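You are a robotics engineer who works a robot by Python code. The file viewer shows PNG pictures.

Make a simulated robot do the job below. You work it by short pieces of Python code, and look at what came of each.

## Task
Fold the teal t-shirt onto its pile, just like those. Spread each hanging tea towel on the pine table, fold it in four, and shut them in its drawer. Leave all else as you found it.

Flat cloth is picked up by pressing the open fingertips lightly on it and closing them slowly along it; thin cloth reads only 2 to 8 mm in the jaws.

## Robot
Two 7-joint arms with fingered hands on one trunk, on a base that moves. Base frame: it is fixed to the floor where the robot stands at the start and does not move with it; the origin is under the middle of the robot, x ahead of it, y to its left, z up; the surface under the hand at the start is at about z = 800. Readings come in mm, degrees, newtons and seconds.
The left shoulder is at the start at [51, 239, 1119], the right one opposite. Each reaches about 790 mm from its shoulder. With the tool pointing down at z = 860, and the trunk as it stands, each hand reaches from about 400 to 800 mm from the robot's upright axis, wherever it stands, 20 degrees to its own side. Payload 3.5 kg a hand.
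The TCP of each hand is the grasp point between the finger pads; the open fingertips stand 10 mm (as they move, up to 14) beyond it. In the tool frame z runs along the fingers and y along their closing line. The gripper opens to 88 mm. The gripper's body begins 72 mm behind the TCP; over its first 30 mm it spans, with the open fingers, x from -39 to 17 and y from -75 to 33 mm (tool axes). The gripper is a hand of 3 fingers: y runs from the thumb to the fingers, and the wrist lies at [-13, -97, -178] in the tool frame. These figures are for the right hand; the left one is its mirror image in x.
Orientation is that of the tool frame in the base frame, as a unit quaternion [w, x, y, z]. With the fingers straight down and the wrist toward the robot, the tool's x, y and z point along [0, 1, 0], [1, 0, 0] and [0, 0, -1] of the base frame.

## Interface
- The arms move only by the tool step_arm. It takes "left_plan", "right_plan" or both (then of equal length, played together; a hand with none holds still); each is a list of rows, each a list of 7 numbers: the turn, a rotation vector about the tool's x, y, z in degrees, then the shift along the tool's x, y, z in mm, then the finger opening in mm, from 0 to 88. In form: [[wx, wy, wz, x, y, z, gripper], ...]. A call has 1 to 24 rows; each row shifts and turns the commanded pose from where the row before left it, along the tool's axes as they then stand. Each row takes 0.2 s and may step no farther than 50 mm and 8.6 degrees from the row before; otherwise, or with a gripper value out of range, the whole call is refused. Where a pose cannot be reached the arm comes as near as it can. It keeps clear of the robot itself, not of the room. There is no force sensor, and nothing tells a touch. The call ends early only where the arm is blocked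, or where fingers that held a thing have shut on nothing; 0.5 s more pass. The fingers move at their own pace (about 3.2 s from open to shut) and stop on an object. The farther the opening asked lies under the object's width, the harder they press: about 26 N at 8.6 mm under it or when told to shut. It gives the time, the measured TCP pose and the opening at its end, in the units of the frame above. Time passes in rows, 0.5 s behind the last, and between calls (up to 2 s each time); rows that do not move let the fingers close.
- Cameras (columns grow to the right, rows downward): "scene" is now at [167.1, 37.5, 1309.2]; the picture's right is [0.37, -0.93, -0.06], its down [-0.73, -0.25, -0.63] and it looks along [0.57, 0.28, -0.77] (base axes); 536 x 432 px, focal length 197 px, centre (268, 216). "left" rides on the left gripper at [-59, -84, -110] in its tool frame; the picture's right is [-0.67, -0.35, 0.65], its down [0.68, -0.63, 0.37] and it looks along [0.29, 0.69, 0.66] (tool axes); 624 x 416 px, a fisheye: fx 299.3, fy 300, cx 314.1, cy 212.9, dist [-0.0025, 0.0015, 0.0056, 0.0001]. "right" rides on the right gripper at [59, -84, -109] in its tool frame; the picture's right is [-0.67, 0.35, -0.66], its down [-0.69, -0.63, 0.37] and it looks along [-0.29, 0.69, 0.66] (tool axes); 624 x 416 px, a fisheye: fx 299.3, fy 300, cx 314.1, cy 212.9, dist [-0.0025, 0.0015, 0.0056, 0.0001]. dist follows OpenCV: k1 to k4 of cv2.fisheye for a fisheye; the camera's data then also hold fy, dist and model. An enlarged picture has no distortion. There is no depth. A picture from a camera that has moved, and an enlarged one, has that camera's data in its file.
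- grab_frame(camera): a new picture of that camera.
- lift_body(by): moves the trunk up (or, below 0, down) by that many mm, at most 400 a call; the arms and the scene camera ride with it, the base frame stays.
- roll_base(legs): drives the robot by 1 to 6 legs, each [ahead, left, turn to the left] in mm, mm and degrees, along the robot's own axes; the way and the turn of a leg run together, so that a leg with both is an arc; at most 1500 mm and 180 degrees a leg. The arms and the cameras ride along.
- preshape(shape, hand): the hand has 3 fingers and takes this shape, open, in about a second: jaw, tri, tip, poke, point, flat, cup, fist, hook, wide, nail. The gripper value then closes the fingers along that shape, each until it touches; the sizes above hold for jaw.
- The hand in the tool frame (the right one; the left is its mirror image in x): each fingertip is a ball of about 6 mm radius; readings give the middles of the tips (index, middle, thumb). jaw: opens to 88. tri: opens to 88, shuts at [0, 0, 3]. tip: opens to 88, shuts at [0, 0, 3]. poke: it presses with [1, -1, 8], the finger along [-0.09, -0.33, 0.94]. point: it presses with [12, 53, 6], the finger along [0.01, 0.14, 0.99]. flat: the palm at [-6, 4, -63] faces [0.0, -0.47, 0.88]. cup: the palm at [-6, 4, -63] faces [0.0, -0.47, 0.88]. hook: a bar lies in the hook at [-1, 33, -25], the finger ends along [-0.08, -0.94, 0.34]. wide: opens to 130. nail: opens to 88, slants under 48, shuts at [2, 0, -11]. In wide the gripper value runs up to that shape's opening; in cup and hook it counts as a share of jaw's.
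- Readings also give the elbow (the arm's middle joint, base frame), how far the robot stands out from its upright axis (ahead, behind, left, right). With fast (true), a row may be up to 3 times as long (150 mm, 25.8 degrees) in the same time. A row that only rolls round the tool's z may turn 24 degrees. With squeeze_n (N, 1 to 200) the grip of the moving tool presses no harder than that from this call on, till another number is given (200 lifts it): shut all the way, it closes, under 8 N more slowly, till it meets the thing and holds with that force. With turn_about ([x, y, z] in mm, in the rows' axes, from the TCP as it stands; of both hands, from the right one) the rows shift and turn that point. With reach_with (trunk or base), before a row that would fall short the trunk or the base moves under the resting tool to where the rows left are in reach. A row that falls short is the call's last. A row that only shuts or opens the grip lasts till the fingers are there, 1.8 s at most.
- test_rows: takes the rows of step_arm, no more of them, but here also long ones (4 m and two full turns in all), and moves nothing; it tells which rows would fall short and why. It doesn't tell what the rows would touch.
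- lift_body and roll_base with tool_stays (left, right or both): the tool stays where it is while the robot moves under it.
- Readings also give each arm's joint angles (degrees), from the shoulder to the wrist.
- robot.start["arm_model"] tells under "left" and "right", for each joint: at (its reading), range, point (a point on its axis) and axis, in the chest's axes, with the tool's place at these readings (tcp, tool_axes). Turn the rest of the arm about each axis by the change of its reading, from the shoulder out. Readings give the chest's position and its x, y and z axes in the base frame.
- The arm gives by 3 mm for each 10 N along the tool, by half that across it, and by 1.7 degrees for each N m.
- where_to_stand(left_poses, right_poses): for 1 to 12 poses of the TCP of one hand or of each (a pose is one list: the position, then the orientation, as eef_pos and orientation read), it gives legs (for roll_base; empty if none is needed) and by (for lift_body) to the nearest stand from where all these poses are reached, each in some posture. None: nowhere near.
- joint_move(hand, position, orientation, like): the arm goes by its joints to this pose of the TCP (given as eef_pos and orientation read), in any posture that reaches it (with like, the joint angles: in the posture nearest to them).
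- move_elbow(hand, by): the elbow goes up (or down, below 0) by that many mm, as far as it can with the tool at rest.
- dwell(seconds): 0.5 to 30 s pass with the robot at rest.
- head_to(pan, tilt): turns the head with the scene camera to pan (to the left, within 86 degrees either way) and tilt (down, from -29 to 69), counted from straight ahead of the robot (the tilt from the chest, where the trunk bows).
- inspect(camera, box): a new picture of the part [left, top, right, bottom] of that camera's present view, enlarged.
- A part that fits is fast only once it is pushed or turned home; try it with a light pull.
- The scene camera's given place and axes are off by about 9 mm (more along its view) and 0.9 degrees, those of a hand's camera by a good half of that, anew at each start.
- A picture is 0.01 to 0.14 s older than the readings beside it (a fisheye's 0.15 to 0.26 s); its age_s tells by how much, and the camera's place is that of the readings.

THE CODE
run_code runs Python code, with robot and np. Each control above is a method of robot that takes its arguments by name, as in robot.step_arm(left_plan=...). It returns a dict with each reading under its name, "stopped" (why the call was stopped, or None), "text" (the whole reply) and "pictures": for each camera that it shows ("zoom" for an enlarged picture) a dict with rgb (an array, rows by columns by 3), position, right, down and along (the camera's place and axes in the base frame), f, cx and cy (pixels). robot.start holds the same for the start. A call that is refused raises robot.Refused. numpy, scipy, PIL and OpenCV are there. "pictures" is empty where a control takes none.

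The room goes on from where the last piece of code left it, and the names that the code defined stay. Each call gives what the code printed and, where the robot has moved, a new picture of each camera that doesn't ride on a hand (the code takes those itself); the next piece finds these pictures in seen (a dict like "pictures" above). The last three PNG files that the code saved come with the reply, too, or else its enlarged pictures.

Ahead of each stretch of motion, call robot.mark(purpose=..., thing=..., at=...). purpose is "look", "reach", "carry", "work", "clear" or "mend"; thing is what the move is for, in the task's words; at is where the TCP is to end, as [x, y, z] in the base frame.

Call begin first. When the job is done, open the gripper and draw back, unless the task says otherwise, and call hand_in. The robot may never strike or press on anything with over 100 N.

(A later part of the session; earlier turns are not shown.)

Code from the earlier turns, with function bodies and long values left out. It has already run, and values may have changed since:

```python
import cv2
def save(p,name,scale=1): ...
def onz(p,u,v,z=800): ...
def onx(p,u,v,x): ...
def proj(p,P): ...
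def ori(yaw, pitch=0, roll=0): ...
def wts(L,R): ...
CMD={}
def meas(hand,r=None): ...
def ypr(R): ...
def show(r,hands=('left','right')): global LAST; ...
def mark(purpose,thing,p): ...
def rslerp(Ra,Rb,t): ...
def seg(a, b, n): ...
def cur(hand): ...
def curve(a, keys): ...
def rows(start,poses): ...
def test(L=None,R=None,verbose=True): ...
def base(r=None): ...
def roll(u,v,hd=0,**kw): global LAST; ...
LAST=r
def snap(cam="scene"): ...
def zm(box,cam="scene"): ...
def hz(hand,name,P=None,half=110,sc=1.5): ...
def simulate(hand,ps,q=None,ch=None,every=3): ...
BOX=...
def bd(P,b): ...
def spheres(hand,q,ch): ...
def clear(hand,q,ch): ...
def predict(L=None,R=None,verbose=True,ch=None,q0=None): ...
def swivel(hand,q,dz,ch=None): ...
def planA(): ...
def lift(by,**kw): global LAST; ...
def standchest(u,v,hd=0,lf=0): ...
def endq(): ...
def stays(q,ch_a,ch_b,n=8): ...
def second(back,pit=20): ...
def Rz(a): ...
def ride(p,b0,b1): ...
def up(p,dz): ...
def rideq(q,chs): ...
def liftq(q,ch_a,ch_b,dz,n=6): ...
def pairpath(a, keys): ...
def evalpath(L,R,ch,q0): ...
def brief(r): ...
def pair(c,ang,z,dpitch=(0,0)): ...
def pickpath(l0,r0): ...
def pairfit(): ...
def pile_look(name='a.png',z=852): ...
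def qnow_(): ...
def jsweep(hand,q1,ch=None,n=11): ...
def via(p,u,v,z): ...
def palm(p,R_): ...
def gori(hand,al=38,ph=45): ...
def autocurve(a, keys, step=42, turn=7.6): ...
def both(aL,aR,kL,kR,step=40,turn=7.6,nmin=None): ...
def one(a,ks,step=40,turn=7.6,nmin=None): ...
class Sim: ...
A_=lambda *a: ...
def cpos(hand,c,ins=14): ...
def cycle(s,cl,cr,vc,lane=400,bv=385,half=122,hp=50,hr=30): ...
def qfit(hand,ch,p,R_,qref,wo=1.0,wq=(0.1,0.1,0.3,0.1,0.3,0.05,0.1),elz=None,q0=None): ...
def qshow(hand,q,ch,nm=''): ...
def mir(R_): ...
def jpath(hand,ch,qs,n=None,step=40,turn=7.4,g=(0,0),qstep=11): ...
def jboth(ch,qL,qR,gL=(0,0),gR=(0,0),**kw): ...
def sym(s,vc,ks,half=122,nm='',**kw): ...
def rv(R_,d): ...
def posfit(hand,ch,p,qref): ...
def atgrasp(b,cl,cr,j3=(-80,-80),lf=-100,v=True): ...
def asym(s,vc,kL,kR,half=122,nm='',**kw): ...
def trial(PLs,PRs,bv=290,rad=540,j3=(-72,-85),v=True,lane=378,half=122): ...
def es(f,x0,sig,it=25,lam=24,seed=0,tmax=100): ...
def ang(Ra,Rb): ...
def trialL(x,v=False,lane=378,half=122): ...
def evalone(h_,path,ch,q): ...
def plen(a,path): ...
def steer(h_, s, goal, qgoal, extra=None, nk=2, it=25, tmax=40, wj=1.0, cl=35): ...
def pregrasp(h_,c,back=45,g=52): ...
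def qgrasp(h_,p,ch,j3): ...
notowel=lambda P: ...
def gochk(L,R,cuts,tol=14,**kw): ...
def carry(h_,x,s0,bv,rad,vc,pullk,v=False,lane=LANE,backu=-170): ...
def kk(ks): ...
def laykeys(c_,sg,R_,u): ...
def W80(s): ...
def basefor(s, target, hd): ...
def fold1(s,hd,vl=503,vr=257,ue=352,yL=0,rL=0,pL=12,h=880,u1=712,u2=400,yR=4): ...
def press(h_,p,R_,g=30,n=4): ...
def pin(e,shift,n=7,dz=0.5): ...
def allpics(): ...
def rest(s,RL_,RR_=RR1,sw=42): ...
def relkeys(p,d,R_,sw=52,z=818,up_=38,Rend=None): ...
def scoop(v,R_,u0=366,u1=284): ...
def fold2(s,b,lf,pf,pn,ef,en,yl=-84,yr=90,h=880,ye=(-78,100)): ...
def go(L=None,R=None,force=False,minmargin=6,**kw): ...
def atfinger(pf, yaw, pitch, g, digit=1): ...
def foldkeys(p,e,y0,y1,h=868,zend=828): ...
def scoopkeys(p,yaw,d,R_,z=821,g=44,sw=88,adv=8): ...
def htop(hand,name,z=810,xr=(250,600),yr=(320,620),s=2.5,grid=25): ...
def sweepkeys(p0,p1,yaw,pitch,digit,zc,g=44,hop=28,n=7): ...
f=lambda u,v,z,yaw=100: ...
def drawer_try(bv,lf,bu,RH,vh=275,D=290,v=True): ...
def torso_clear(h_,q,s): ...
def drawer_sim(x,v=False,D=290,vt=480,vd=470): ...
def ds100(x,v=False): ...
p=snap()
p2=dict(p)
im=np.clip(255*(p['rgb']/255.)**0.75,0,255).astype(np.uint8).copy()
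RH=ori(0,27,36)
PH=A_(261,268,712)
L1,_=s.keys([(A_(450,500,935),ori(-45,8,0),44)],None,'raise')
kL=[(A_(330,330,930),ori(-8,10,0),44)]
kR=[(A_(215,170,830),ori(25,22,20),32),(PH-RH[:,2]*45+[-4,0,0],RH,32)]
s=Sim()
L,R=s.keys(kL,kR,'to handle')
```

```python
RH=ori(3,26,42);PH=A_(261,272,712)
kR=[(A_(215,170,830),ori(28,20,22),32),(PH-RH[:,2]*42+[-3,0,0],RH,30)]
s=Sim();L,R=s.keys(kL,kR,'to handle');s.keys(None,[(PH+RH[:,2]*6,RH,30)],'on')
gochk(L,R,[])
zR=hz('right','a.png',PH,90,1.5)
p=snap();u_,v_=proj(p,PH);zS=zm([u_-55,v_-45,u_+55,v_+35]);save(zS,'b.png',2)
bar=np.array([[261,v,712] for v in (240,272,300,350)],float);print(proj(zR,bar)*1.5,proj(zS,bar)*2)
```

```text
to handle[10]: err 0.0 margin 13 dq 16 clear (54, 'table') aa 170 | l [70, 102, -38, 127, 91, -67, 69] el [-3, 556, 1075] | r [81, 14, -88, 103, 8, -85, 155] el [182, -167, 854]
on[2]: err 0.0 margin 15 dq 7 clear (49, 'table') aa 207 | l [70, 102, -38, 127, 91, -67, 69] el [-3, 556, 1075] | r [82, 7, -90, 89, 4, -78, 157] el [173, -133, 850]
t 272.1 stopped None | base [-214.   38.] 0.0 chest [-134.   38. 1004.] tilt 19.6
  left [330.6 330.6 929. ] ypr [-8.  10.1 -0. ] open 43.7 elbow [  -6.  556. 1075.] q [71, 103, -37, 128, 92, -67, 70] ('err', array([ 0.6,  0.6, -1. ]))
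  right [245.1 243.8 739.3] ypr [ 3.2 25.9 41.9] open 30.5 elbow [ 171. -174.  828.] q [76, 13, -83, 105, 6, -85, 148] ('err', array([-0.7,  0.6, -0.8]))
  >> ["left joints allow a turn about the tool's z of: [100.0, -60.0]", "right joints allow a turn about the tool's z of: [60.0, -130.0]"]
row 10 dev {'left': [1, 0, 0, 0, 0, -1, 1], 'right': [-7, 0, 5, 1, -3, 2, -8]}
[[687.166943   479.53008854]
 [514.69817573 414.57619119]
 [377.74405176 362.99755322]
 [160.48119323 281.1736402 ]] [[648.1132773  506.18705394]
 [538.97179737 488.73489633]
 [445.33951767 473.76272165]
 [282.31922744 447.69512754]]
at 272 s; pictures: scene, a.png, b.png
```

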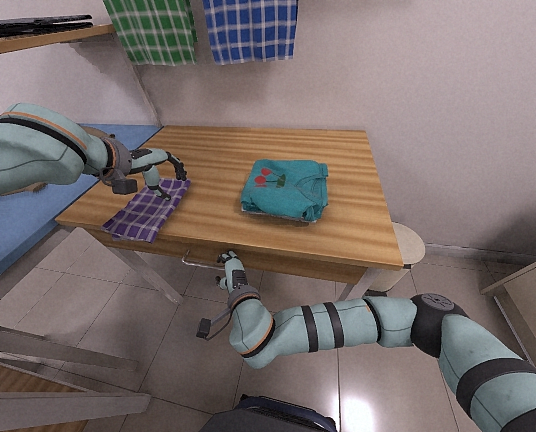

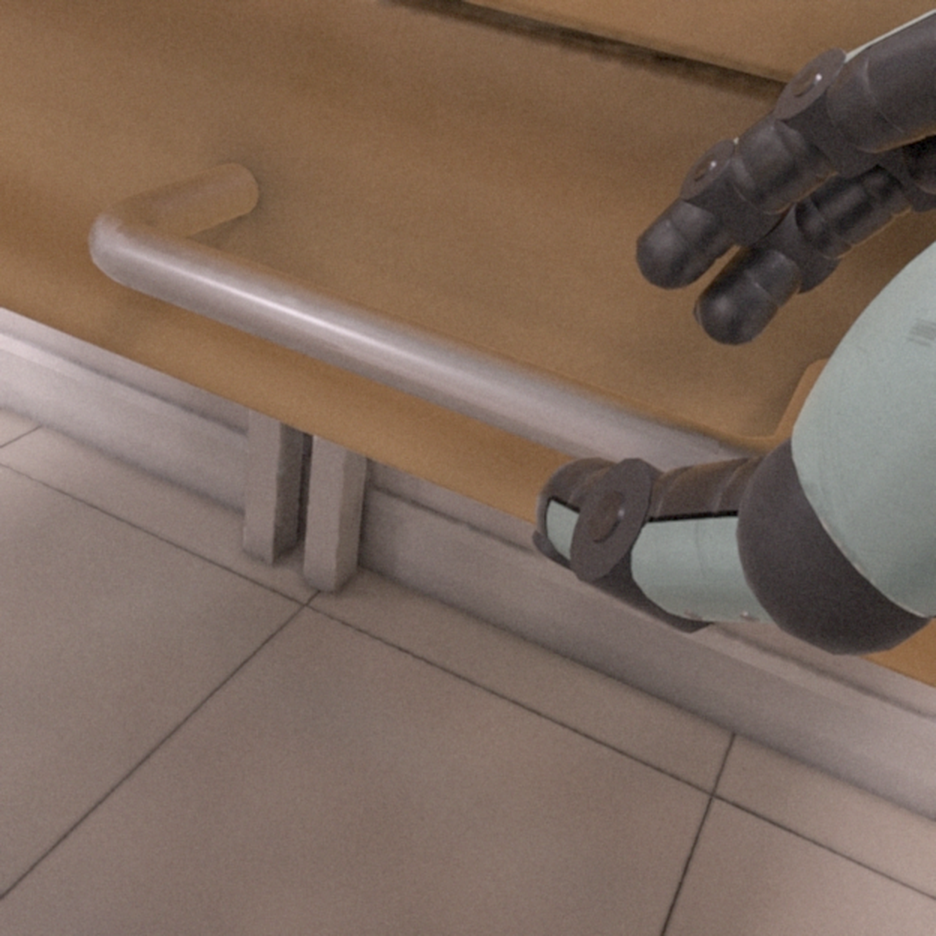

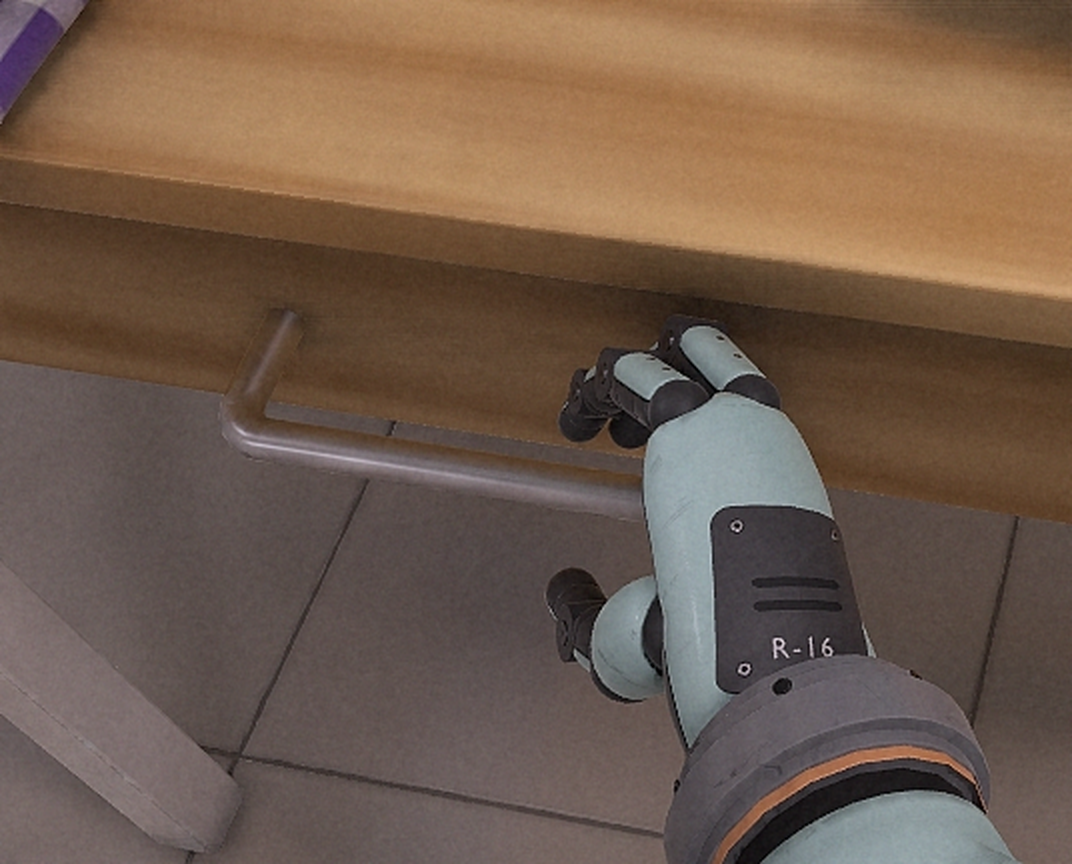

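```python
PH=A_(261,274,714.5)
e=(PH+RH[:,2]*7,RH,30)
R=seg(cur('right'),e,3)+[(e[0],RH,0)]
go(None,R)
print(LAST['right_fingertips'])
zR=hz('right','a.png',PH,70,1.5)
```

```text
t 274.4 stopped None | base [-214.   38.] 0.0 chest [-134.   39. 1004.] tilt 19.5
  left [330.7 330.7 929. ] ypr [-8.1 10.1  0. ] open 43.7 elbow [  -6.  556. 1076.] q [70, 103, -37, 128, 92, -67, 70] ('err', array([ 0.7,  0.7, -1. ]))
  right [262.9 279.7 709. ] ypr [ 3.2 25.9 41.9] open 0.0 elbow [ 164. -138.  828.] q [78, 7, -85, 91, 2, -77, 150] ('err', array([-0.2,  0.9, -0.8]))
  >> ["right joints allow a turn about the tool's z of: [50.0, -100.0]"]
[[5.2, 6.7, 4.5], [-9.6, 2.0, 3.1], [0.3, -6.0, 3.2]]
at 274 s; pictures: scene, a.png
```

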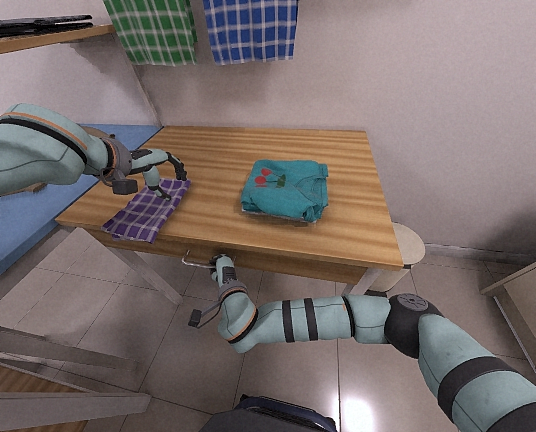

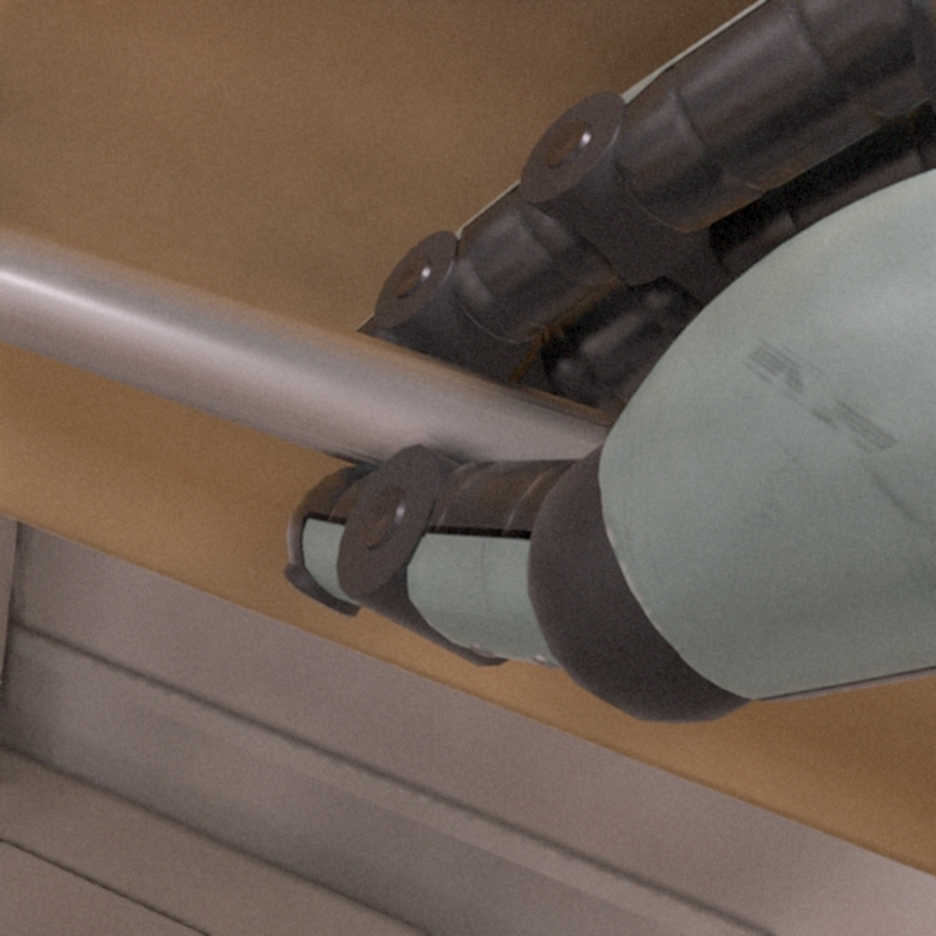

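```python
mark('work','drawer',PH-[290,0,0])
b=base();roll(b[0]-200,b[1],b[2])
print(LAST['right_fingertips'])
p=snap();save(p,'a.png',2)
```

```text
t 276.4 stopped None | base [-408.   37.] -0.2 chest [-334.   39. 1004.] tilt 19.6
  left [130.6 330.9 928.5] ypr [-8.  10.1 -0. ] open 43.7 elbow [-207.  557. 1076.] q [70, 103, -37, 128, 92, -67, 70] ('err', array([0., 0., 0.]))
  right [ 64.1 279.9 705.7] ypr [ 2.9 25.8 41.8] open 0.0 elbow [ -38. -138.  828.] q [77, 7, -86, 90, 1, -77, 150] ('err', array([0., 0., 0.]))
[[5.0, 6.3, 3.5], [-9.1, -5.2, -2.0], [-0.4, 0.5, -0.3]]
at 276 s; pictures: scene, a.png
```

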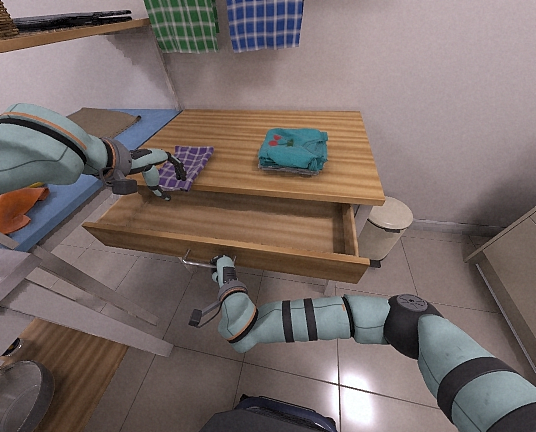

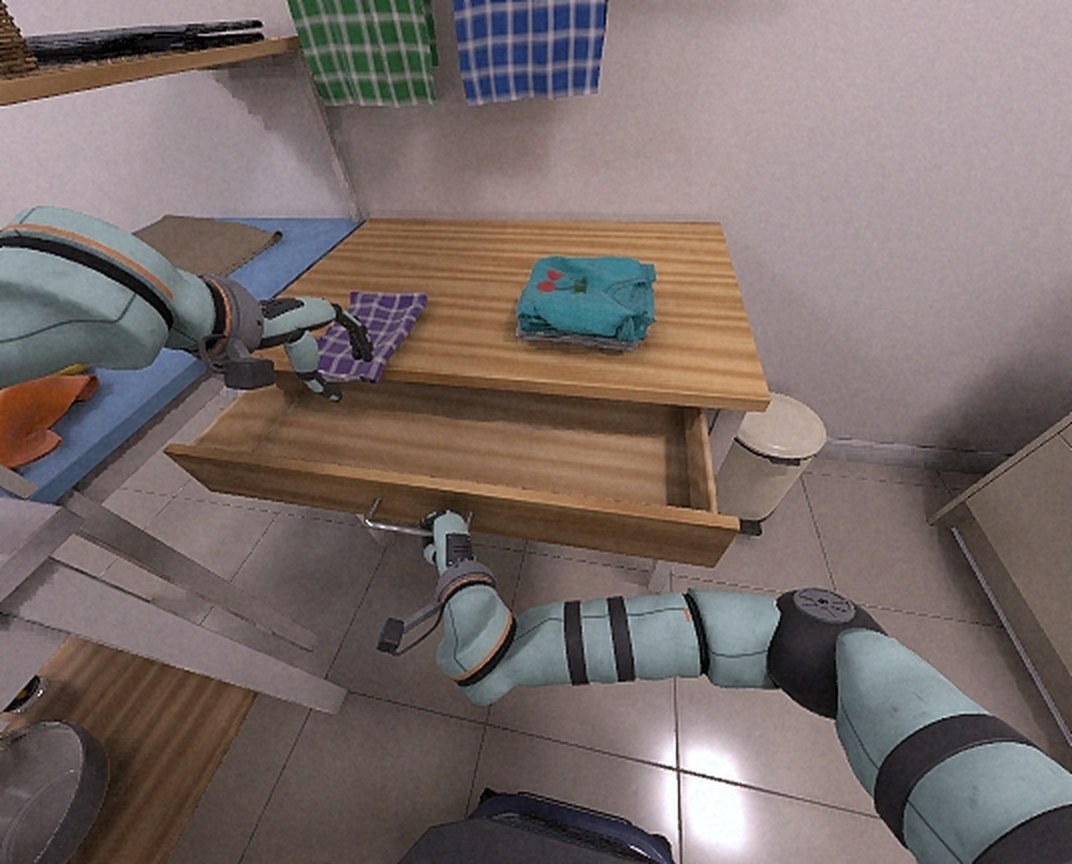

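```python
zR=hz('right','a.png',None,70,1.2)
z1=zm([300,180,400,300]);save(z1,'b.png',2)
z2=zm([70,170,200,270]);save(z2,'c.png',2)
print(onx(p,166/2,447/2,100),onx(p,738/2,522/2,100),onx(p,713/2,567/2,100))
```

```text
[100.         677.09470509 782.29163593] [100.         -99.96471427 786.2205583 ] [ 100.         -104.64219681  666.90707612]
at 276 s; pictures: a.png, b.png, c.png
```

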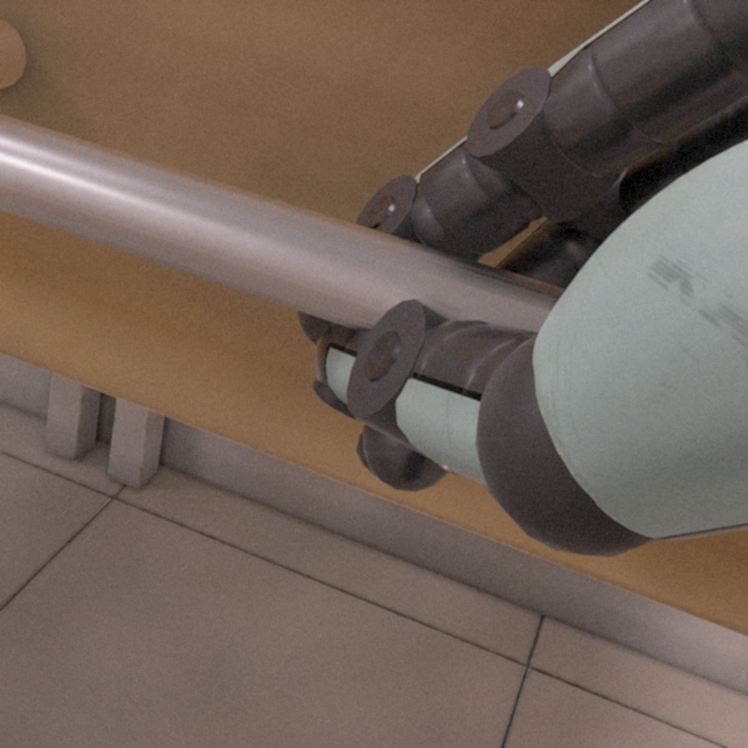

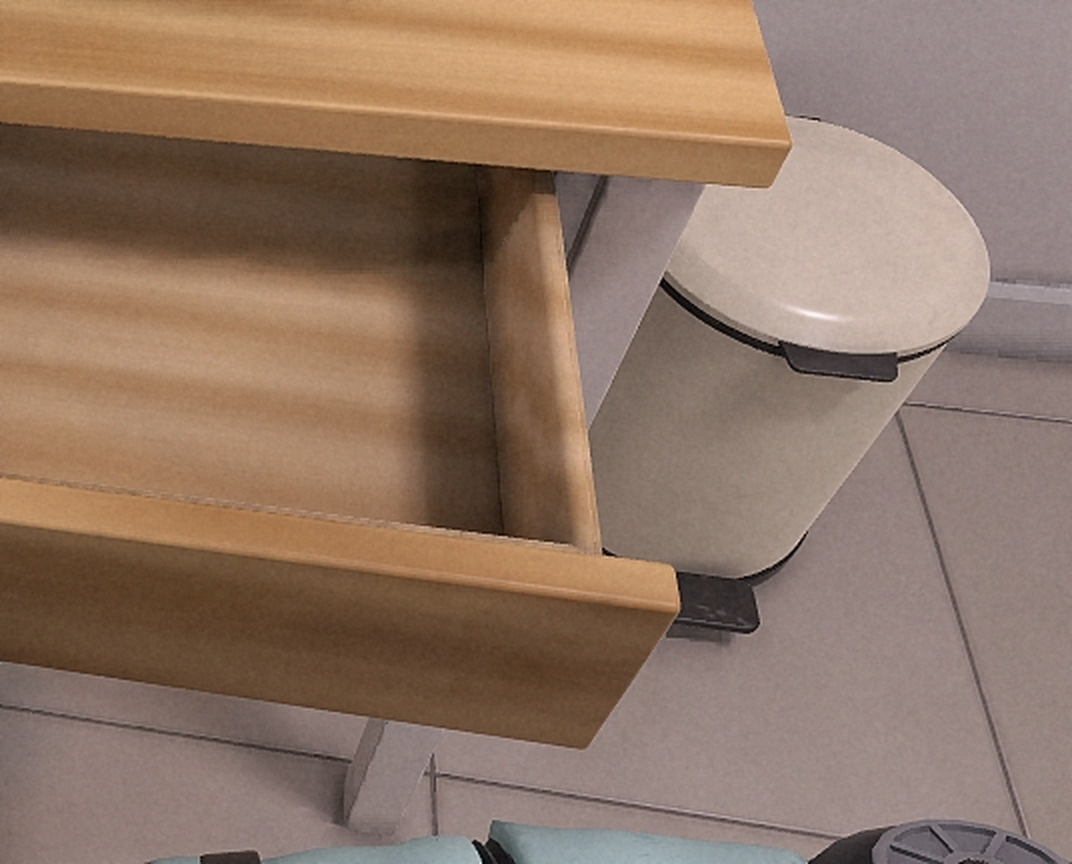

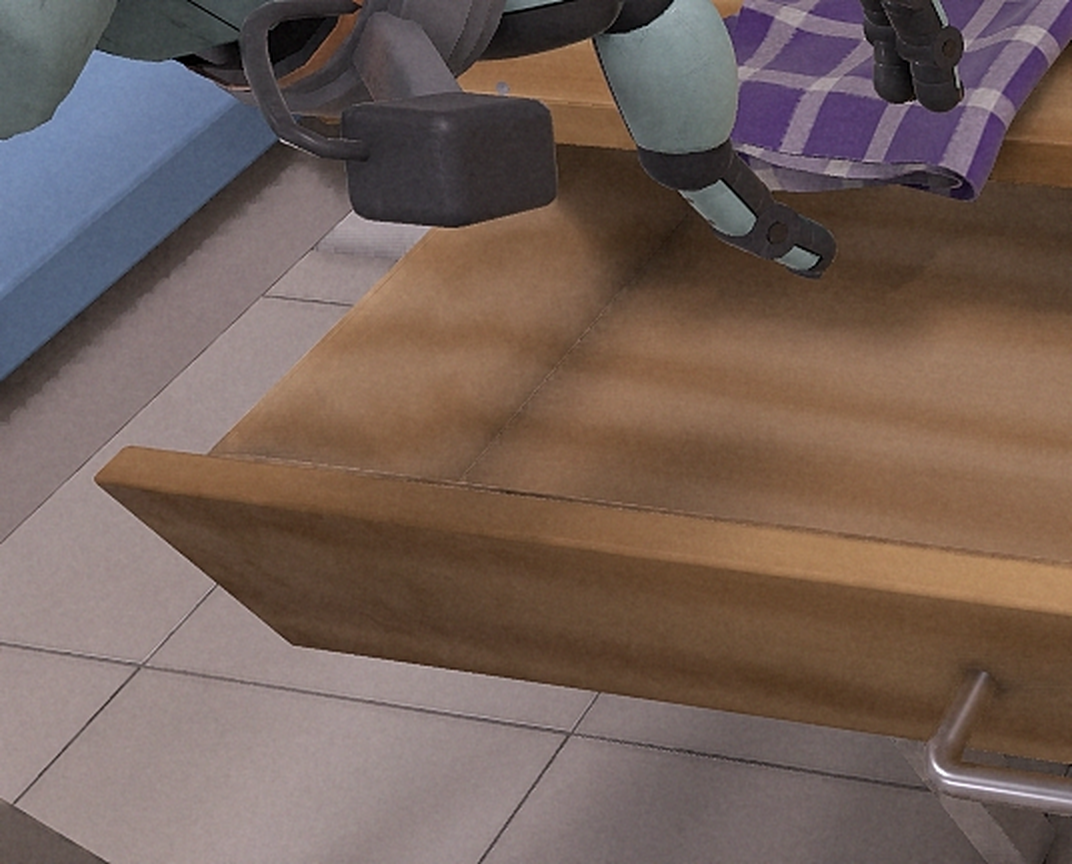

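```python
print('panel',onz(z2,95/2,483/2,771),onz(z2,133/2,447/2,771),onz(z1,680/2,612/2,771),onz(z1,672/2,567/2,771))
for zz in (660,675,685,695): print(zz,onz(z2,465/2,480/2,zz).round(),onz(z2,640/2,275/2,zz).round(),onz(z1,502/2,525/2,zz).round(),onz(z1,484/2,220/2,zz).round())
for zz in (750,760,768): print(zz,'side top',onz(z2,225/2,450/2,zz).round(),onz(z1,580/2,545/2,zz).round(),onz(z1,600/2,550/2,zz).round())
print('bar bend',onz(z2,940/2,775/2,714))
```

```text
panel [ 97.15861083 690.15585114 771.        ] [114.17844375 689.91706691 771.        ] [  99.37296203 -106.55857041  771.        ] [ 115.37970377 -106.28358135  771.        ]
660 [190. 684. 660.] [322. 683. 660.] [195. -83. 660.] [372. -85. 660.]
675 [180. 666. 675.] [309. 666. 675.] [185. -79. 675.] [358. -81. 675.]
685 [174. 654. 685.] [300. 654. 685.] [179. -77. 685.] [348. -78. 685.]
695 [167. 642. 695.] [291. 642. 695.] [172. -74. 695.] [338. -76. 695.]
750 side top [131. 683. 750.] [133. -85. 750.] [132. -92. 750.]
760 side top [125. 669. 760.] [126. -82. 760.] [125. -88. 760.]
768 side top [120. 657. 768.] [121. -80. 768.] [120. -86. 768.]
bar bend [ 63.94872604 362.92022091 714.        ]
at 276 s; pictures: none, as the robot has not moved
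```

```python
b=base();roll(b[0]-90,b[1]+0.5,b[2])
print(LAST['right_fingertips'])
p=snap();u_,v_=proj(p,A_(200,440,760));z1=zm([u_-80,v_-60,u_+80,v_+70]);save(z1,'a.png',2)
zR=hz('right','b.png',None,70,1.0)
```

```text
t 279.4 stopped None | base [-501.   39.] 0.1 chest [-427.   39. 1004.] tilt 19.5
  left [ 39.  330.9 929.1] ypr [-8.1 10.1  0. ] open 43.7 elbow [-297.  557. 1075.] q [70, 103, -37, 128, 92, -67, 70] ('err', array([0., 0., 0.]))
  right [-28.1 280.  704.4] ypr [ 2.6 25.7 42. ] open 0.0 elbow [-130. -138.  826.] q [77, 6, -85, 90, 1, -77, 150] ('err', array([0., 0., 0.]))
[[5.5, 5.3, 4.1], [-8.5, -7.9, -1.8], [-0.4, 0.5, -0.3]]
at 279 s; pictures: scene, a.png, b.png
```

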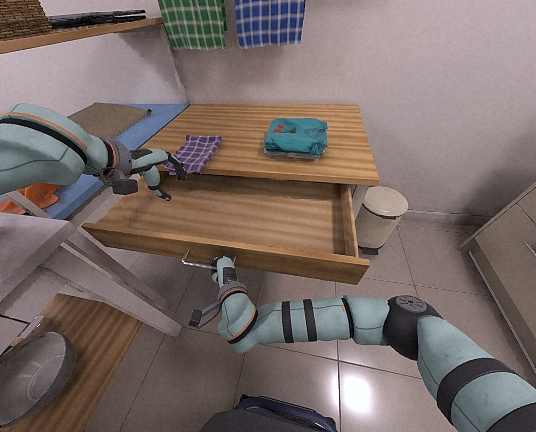

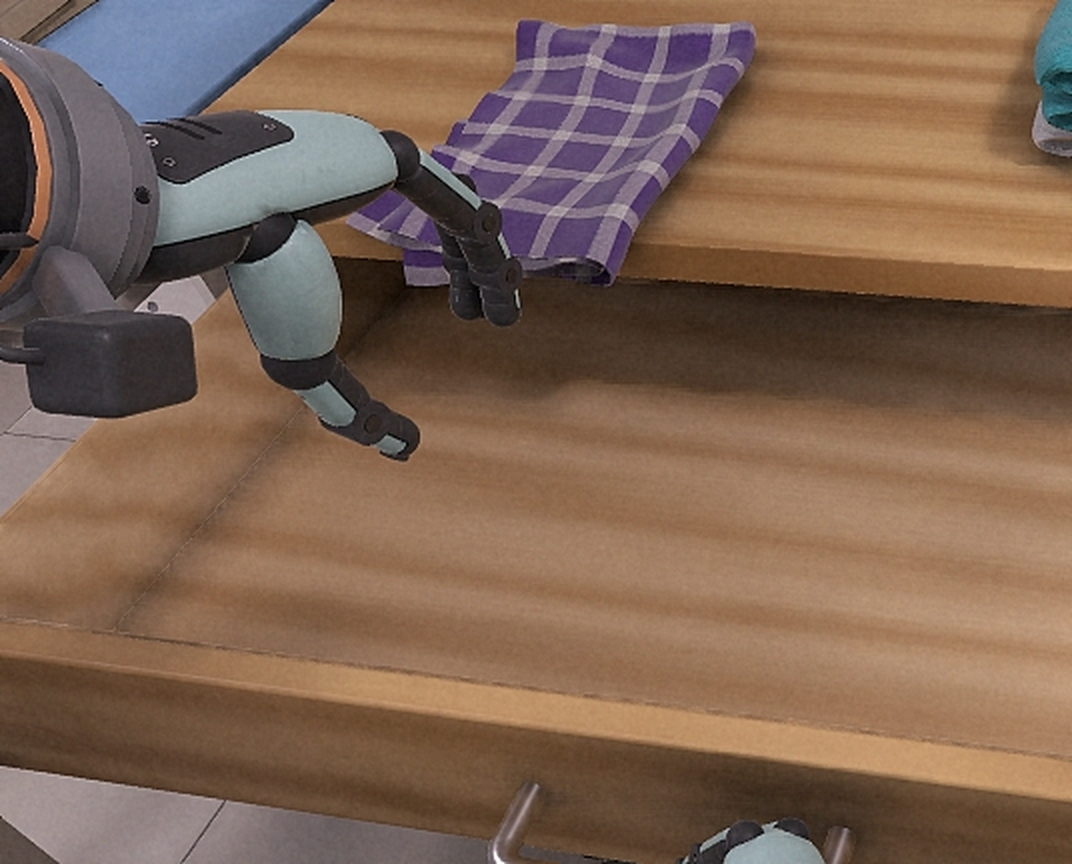

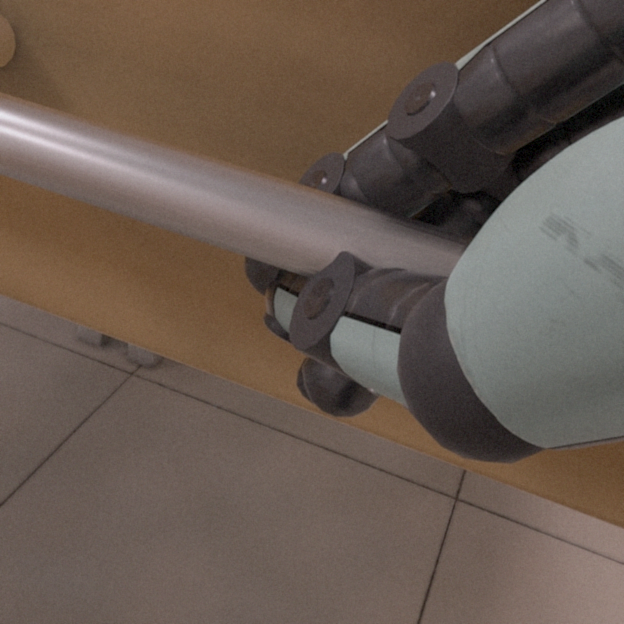

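```python
def atdigit(pf,R_,g,digit): return (np.array(pf,float)-R_@A_(0,digit*(g/2+6),2.5),R_,g)
BOX['front']=([5,-108,665],[30,692,772])
def transfer(s,RC,vt=482,vd=482,RD=ori(0,-3,0),ud=100,zd=703,v=True):
    L1,_=s.keys([atdigit((225,vt,786),RC,42,-1)],None,'to towel');Q=list(s.e['Q']['left']);w=dict(s.e['W'])
    s.keys([atdigit((278,vt,784),RC,42,-1),atdigit((277,vt,797),RC,0,-1)],None,'clamp');Q+=s.e['Q']['left']
    s.keys([(A_(200,vt,805),rslerp(RC,RD,.5),0),(A_(135,vd,770),RD,0),(A_(ud,vd,zd),RD,0),(A_(ud,vd-10,860),RD,30)],None,'in');Q+=s.e['Q']['left']
    if v: print('   min|j6|',np.abs(np.array(Q)[:,5]).min().round(),W80(s),{k:round(x) for k,x in w.items() if x<60})
for RC in (ori(0,30,0),ori(0,40,0),ori(15,38,0),ori(15,38,12),ori(-15,38,0)):
    print(ypr(RC).round());transfer(Sim(),RC)
```

```text
[ 0. 30.  0.]
to towel[8]: err 0.1 margin 20 dq 10 clear (49, 'white') aa 189 | l [61, 74, -45, 74, 52, -22, 45] el [-208, 526, 949] | r [77, 6, -85, 90, 1, -77, 150] el [-126, -135, 829]
clamp[3]: err 0.3 margin 52 dq 15 clear (62, 'table') aa 177 | l [72, 70, -56, 62, 64, -18, 33] el [-175, 503, 957] | r [77, 6, -85, 90, 1, -77, 150] el [-126, -135, 829]
in[12]: err 0.0 margin 48 dq 12 clear (12, 'front') aa 191 | l [78, 97, -59, 96, 104, -63, 41] el [-266, 553, 1059] | r [77, 6, -85, 90, 1, -77, 150] el [-126, -135, 829]
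   min|j6| 15.0 {'white': 53, 'front': 12} {'white': 49}
[ 0. 40.  0.]
to towel[8]: err 0.0 margin 19 dq 11 clear (24, 'white') aa 186 | l [51, 71, -34, 77, 20, -16, 66] el [-227, 529, 917] | r [77, 6, -85, 90, 1, -77, 150] el [-126, -135, 829]
clamp[3]: err 0.0 margin 57 dq 13 clear (44, 'white') aa 172 | l [61, 67, -43, 65, 23, -11, 62] el [-192, 507, 923] | r [77, 6, -85, 90, 1, -77, 150] el [-126, -135, 829]
in[12]: err 0.1 margin 47 dq 17 clear (12, 'front') aa 193 | l [96, 99, -82, 97, 105, -58, 40] el [-265, 549, 1079] | r [77, 6, -85, 90, 1, -77, 150] el [-126, -135, 829]
   min|j6| 8.0 {'white': 58, 'front': 12} {'white': 24, 'front': 52}
[15. 38.  0.]
to towel[8]: err 0.0 margin 19 dq 11 clear (30, 'white') aa 182 | l [55, 70, -38, 82, 15, -41, 89] el [-215, 522, 919] | r [77, 6, -85, 90, 1, -77, 150] el [-126, -135, 829]
clamp[3]: err 0.0 margin 62 dq 13 clear (48, 'white') aa 164 | l [62, 64, -41, 71, 15, -37, 84] el [-184, 498, 915] | r [77, 6, -85, 90, 1, -77, 150] el [-126, -135, 829]
in[12]: err 0.0 margin 48 dq 16 clear (12, 'front') aa 184 | l [77, 97, -58, 96, 104, -63, 42] el [-266, 554, 1058] | r [77, 6, -85, 90, 1, -77, 150] el [-126, -135, 829]
   min|j6| 33.0 {'white': 50, 'front': 12} {'white': 30, 'front': 59}
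[15. 38. 12.]
to towel[8]: err 0.0 margin 18 dq 11 clear (41, 'white') aa 176 | l [60, 68, -44, 83, 15, -58, 92] el [-197, 510, 921] | r [77, 6, -85, 90, 1, -77, 150] el [-126, -135, 829]
clamp[3]: err 0.0 margin 63 dq 13 clear (61, 'white') aa 156 | l [66, 62, -47, 72, 13, -53, 88] el [-168, 485, 917] | r [77, 6, -85, 90, 1, -77, 150] el [-126, -135, 829]
in[14]: err 0.0 margin 48 dq 11 clear (12, 'front') aa 173 | l [72, 96, -51, 96, 104, -65, 42] el [-266, 555, 1050] | r [77, 6, -85, 90, 1, -77, 150] el [-126, -135, 829]
   min|j6| 44.0 {'white': 51, 'front': 12} {'white': 41}
[-15.  38.  -0.]
to towel[8]: err 0.3 margin 20 dq 36 clear (45, 'white') aa 201 | l [87, 80, -96, 67, 59, 21, 34] el [-189, 518, 1013] | r [77, 6, -85, 90, 1, -77, 150] el [-126, -135, 829]
clamp[3]: err 0.1 margin 38 dq 17 clear (60, 'table') aa 187 | l [92, 70, -105, 51, 50, 27, 47] el [-151, 487, 1003] | r [77, 6, -85, 90, 1, -77, 150] el [-126, -135, 829]
in[12]: err 23.1 margin 1 dq 74 clear (14, 'front') aa 205 | l [145, 90, -146, 88, -69, 41, 171] el [-243, 517, 1143] | r [77, 6, -85, 90, 1, -77, 150] el [-126, -135, 829]
   min|j6| 7.0 {'white': 47, 'front': 14} {'white': 45}
at 279 s; pictures: none, as the robot has not moved
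```

```python
RC=ori(13,38,3)
s=Sim();L,_=s.keys([(A_(160,430,870),ori(6,25,2),42),atdigit((238,472,783),RC,42,-1)],None,'to towel');print(W80(s))
mark('reach','purple tea towel',[282,480,806])
gochk(L,None,[])
zL=hz('left','a.png',A_(270,480,800),90,1.5)
p=snap();u_,v_=proj(p,A_(270,480,800));zS=zm([u_-40,v_-30,u_+40,v_+30]);save(zS,'b.png',2)
```

```text
to towel[9]: err 0.0 margin 19 dq 10 clear (36, 'white') aa 174 | l [58, 67, -39, 79, 14, -43, 86] el [-201, 511, 913] | r [77, 6, -85, 90, 1, -77, 150] el [-126, -135, 829]
{'white': 36}
t 281.7 stopped None | base [-500.   39.] 0.1 chest [-426.   39. 1004.] tilt 19.6
  left [257.6 476.2 800.7] ypr [13.1 37.9  2.8] open 42.2 elbow [-205.  512.  913.] q [58, 68, -39, 80, 16, -43, 86] ('err', array([ 0.3, -0.1, -0.9]))
  right [-27.9 279.9 703.8] ypr [ 2.2 25.7 41.9] open 0.0 elbow [-131. -136.  824.] q [77, 6, -85, 90, 1, -77, 150] ('err', array([ 0.2, -0.1, -0.6]))
  >> ["left joints allow a turn about the tool's z of: [100.0, -120.0]"]
row 9 dev {'left': [0, 0, 0, 1, 1, -1, 0]}
at 282 s; pictures: scene, a.png, b.png
```

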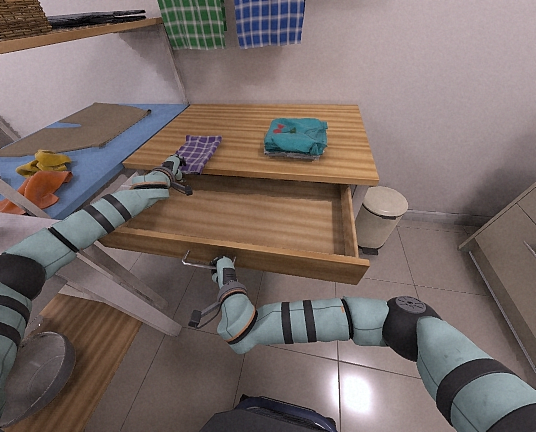

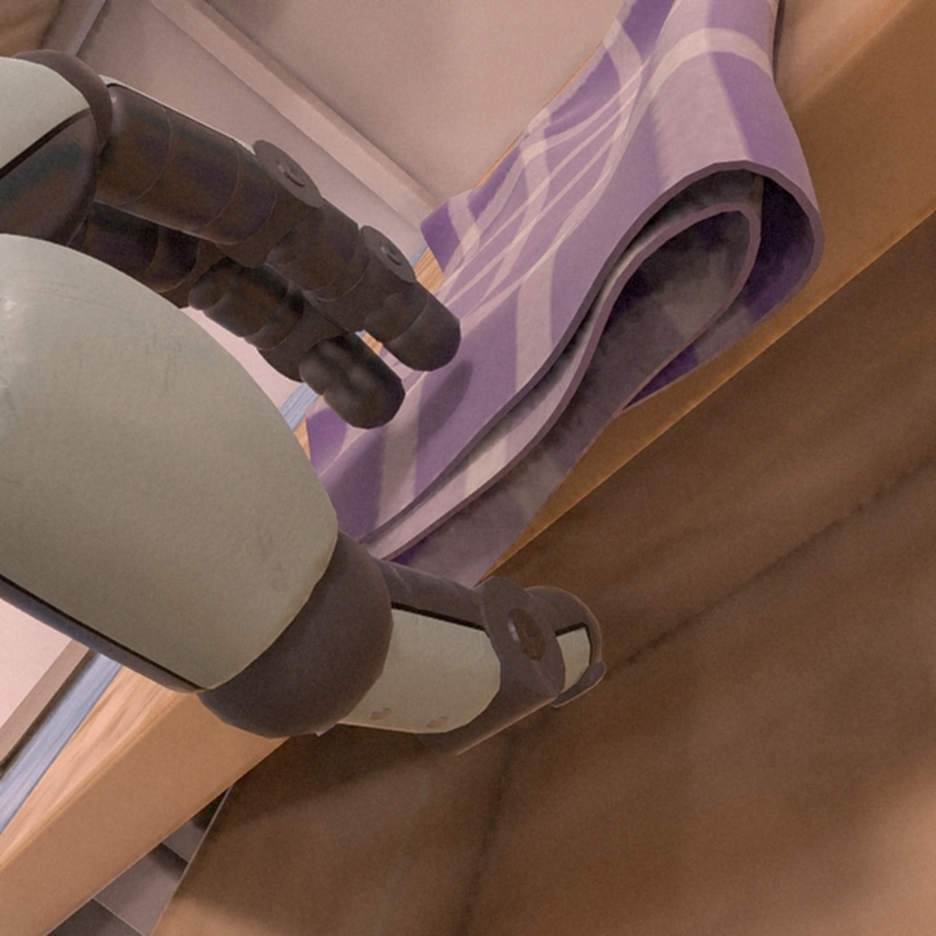

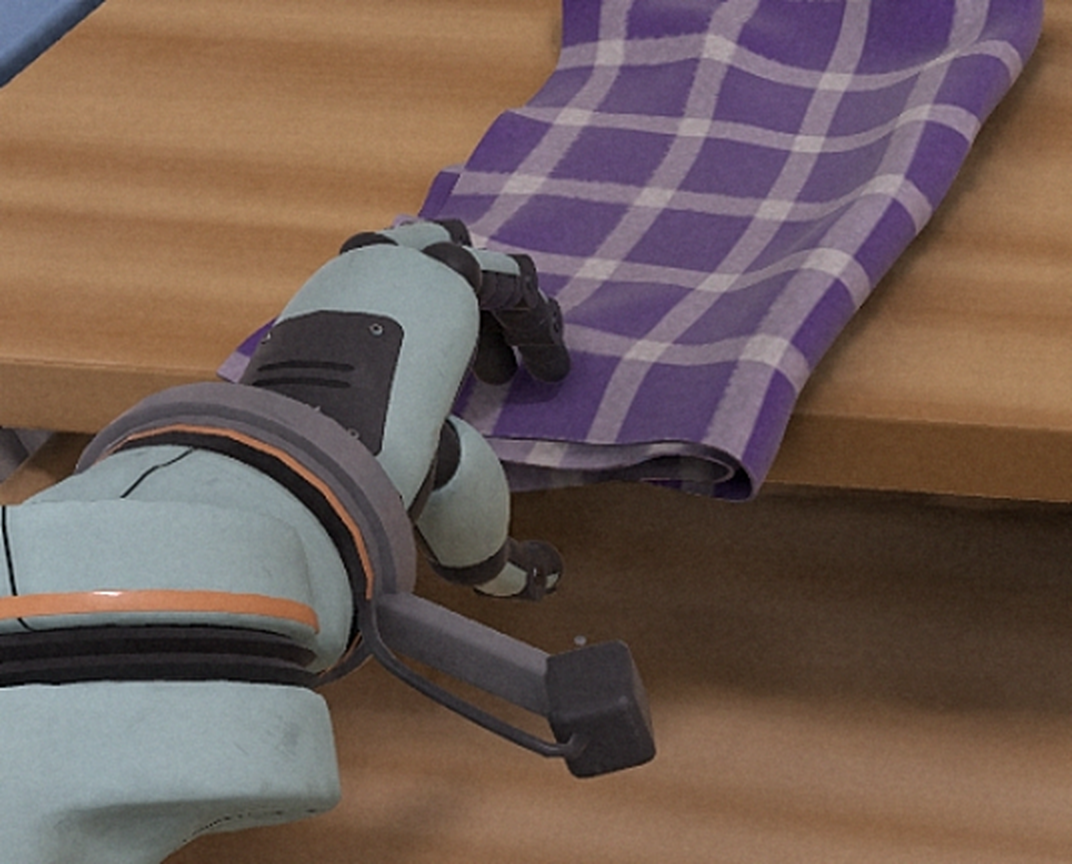

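```python
vt=467
L=curve(cur('left'),[(3,)+atdigit((279,vt,783),RC,50,-1),(2,)+atdigit((279,vt,795),RC,44,-1)])+[atdigit((278,vt,797),RC,g,-1) for g in (38,32,26,20,14,8,0,0,0)]
print(L[-1][0])
go(L,None);print(LAST['left_fingertips'])
zL=hz('left','a.png',None,80,1.5)
p=snap();u_,v_=proj(p,A_(300,480,800));zS=zm([u_-40,v_-35,u_+40,v_+25]);save(zS,'b.png',2)
```

```text
[281.13866712 467.59033688 802.66129588]
t 285.0 stopped None | base [-500.   39.] 0.1 chest [-426.   39. 1004.] tilt 19.5
  left [281.4 467.1 805.6] ypr [13.2 38.4  2.9] open 0.0 elbow [-183.  494.  908.] q [62, 63, -39, 74, 15, -42, 82] ('err', array([ 0.3, -0.5,  2.9]))
  right [-27.9 279.9 703.8] ypr [ 2.4 25.7 41.9] open 0.0 elbow [-131. -136.  825.] q [77, 6, -85, 90, 1, -77, 150] ('err', array([ 0.2, -0.1, -0.6]))
  >> ["left joints allow a turn about the tool's z of: [90.0, -110.0]"]
[[-6.6, 9.2, 5.3], [9.5, 10.1, 4.2], [1.1, -7.0, 4.0]]
at 285 s; pictures: scene, a.png, b.png
```

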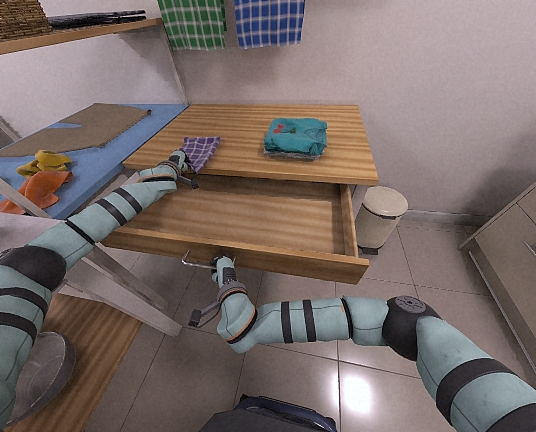

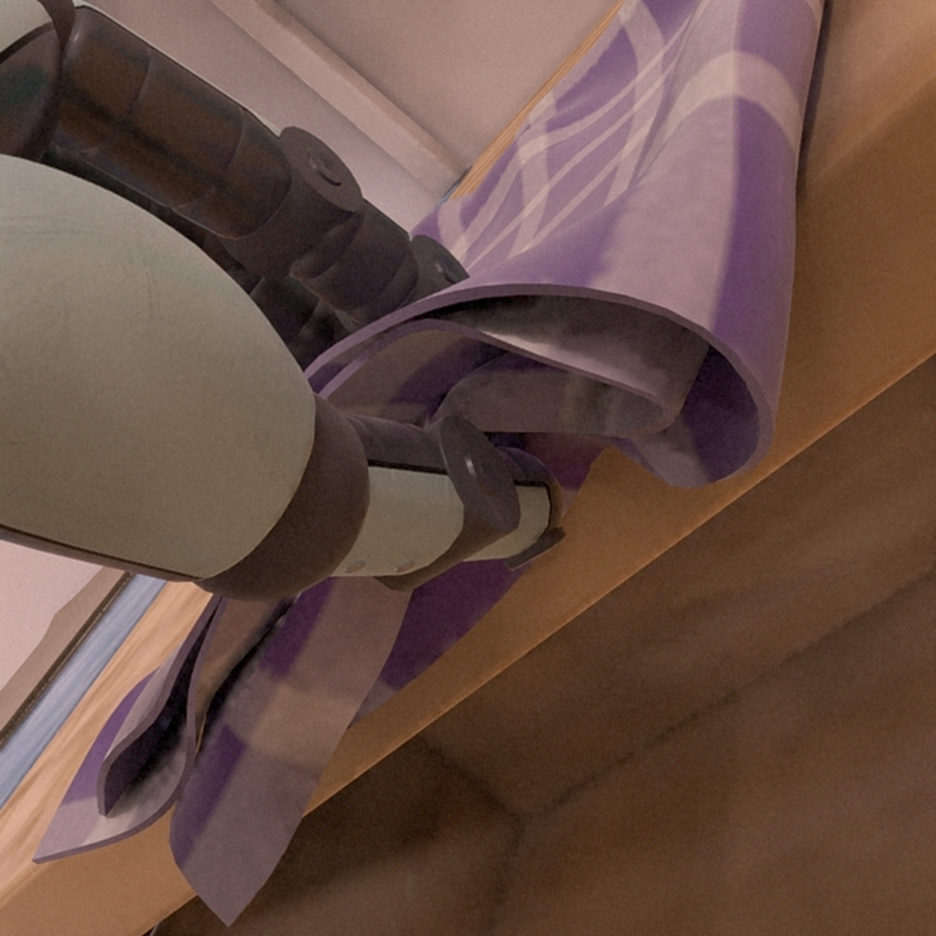

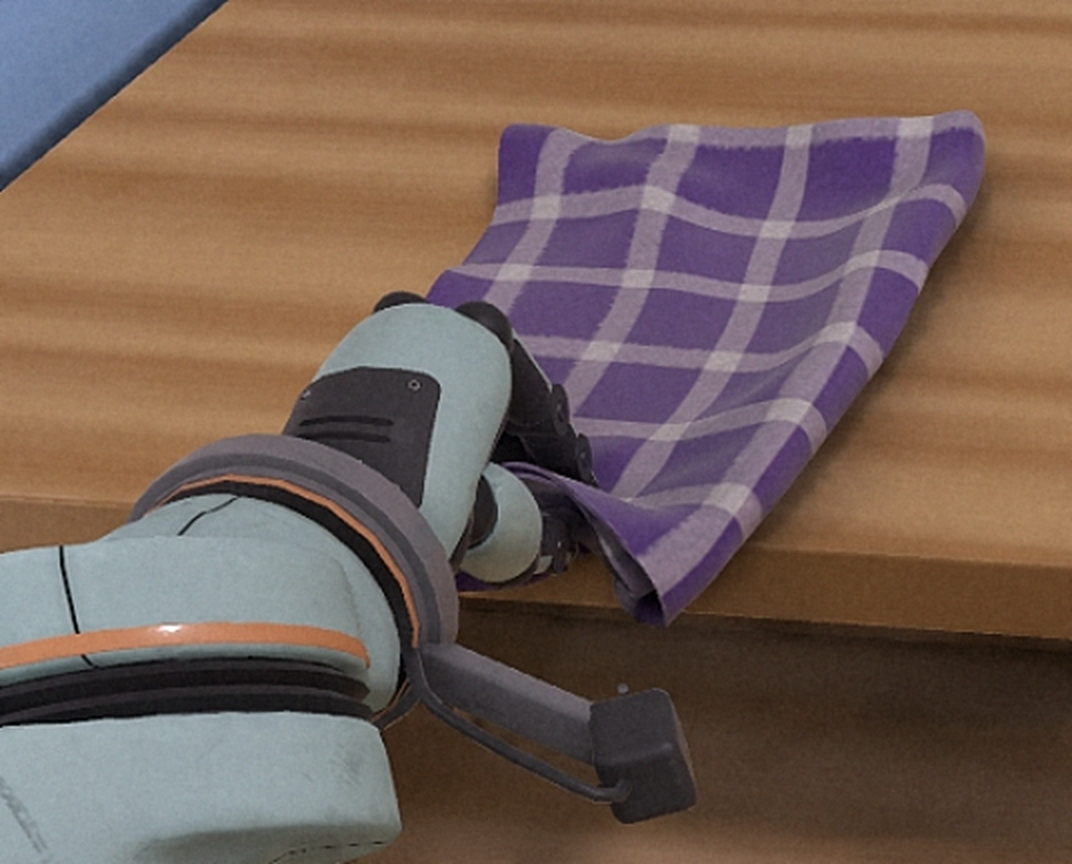

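```python
RD=ori(3,-6,0)
L=curve(cur('left'),[(1,A_(277,467,813),RC,0),(3,A_(205,468,806),ori(9,18,2),0),(2,A_(135,469,772),ori(6,4,1),0),(2,A_(93,470,722),RD,0),(1,A_(93,470,705),RD,0)])
s=Sim();s.arms(L,None);print(W80(s),[np.linalg.norm(r_[3:6]).round() for r_ in np.array(rows(CMD['left'],L))])
mark('carry','purple tea towel',L[-1][0])
go(L,None)
zL=hz('left','a.png',A_(160,480,690),150,1.5)
p=snap();u_,v_=proj(p,A_(190,480,700));zS=zm([u_-70,v_-55,u_+70,v_+55]);save(zS,'b.png',2)
```

```text
arms[9]: err 0.0 margin 48 dq 15 clear (13, 'front') aa 164 | l [58, 86, -55, 92, 84, -51, 48] el [-247, 551, 985] | r [77, 6, -85, 90, 1, -77, 150] el [-126, -134, 829]
{'white': 48, 'front': 13} [np.float64(11.0), np.float64(15.0), np.float64(27.0), np.float64(30.0), np.float64(38.0), np.float64(40.0), np.float64(37.0), np.float64(29.0), np.float64(17.0)]
t 287.7 stopped None | base [-500.   39.] 0.1 chest [-426.   39. 1005.] tilt 19.5
  left [ 93.5 469.6 704.6] ypr [ 3.1 -6.  -0. ] open 0.0 elbow [-251.  551.  985.] q [58, 86, -55, 93, 84, -52, 49] ('err', array([ 0.5, -0.4, -0.4]))
  right [-27.8 279.9 703.8] ypr [ 2.4 25.7 41.9] open 0.0 elbow [-131. -136.  826.] q [77, 6, -86, 90, 1, -77, 150] ('err', array([ 0.3, -0.1, -0.6]))
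  >> ["left joints allow a turn about the tool's z of: [90.0, -100.0]"]
at 288 s; pictures: scene, a.png, b.png
```

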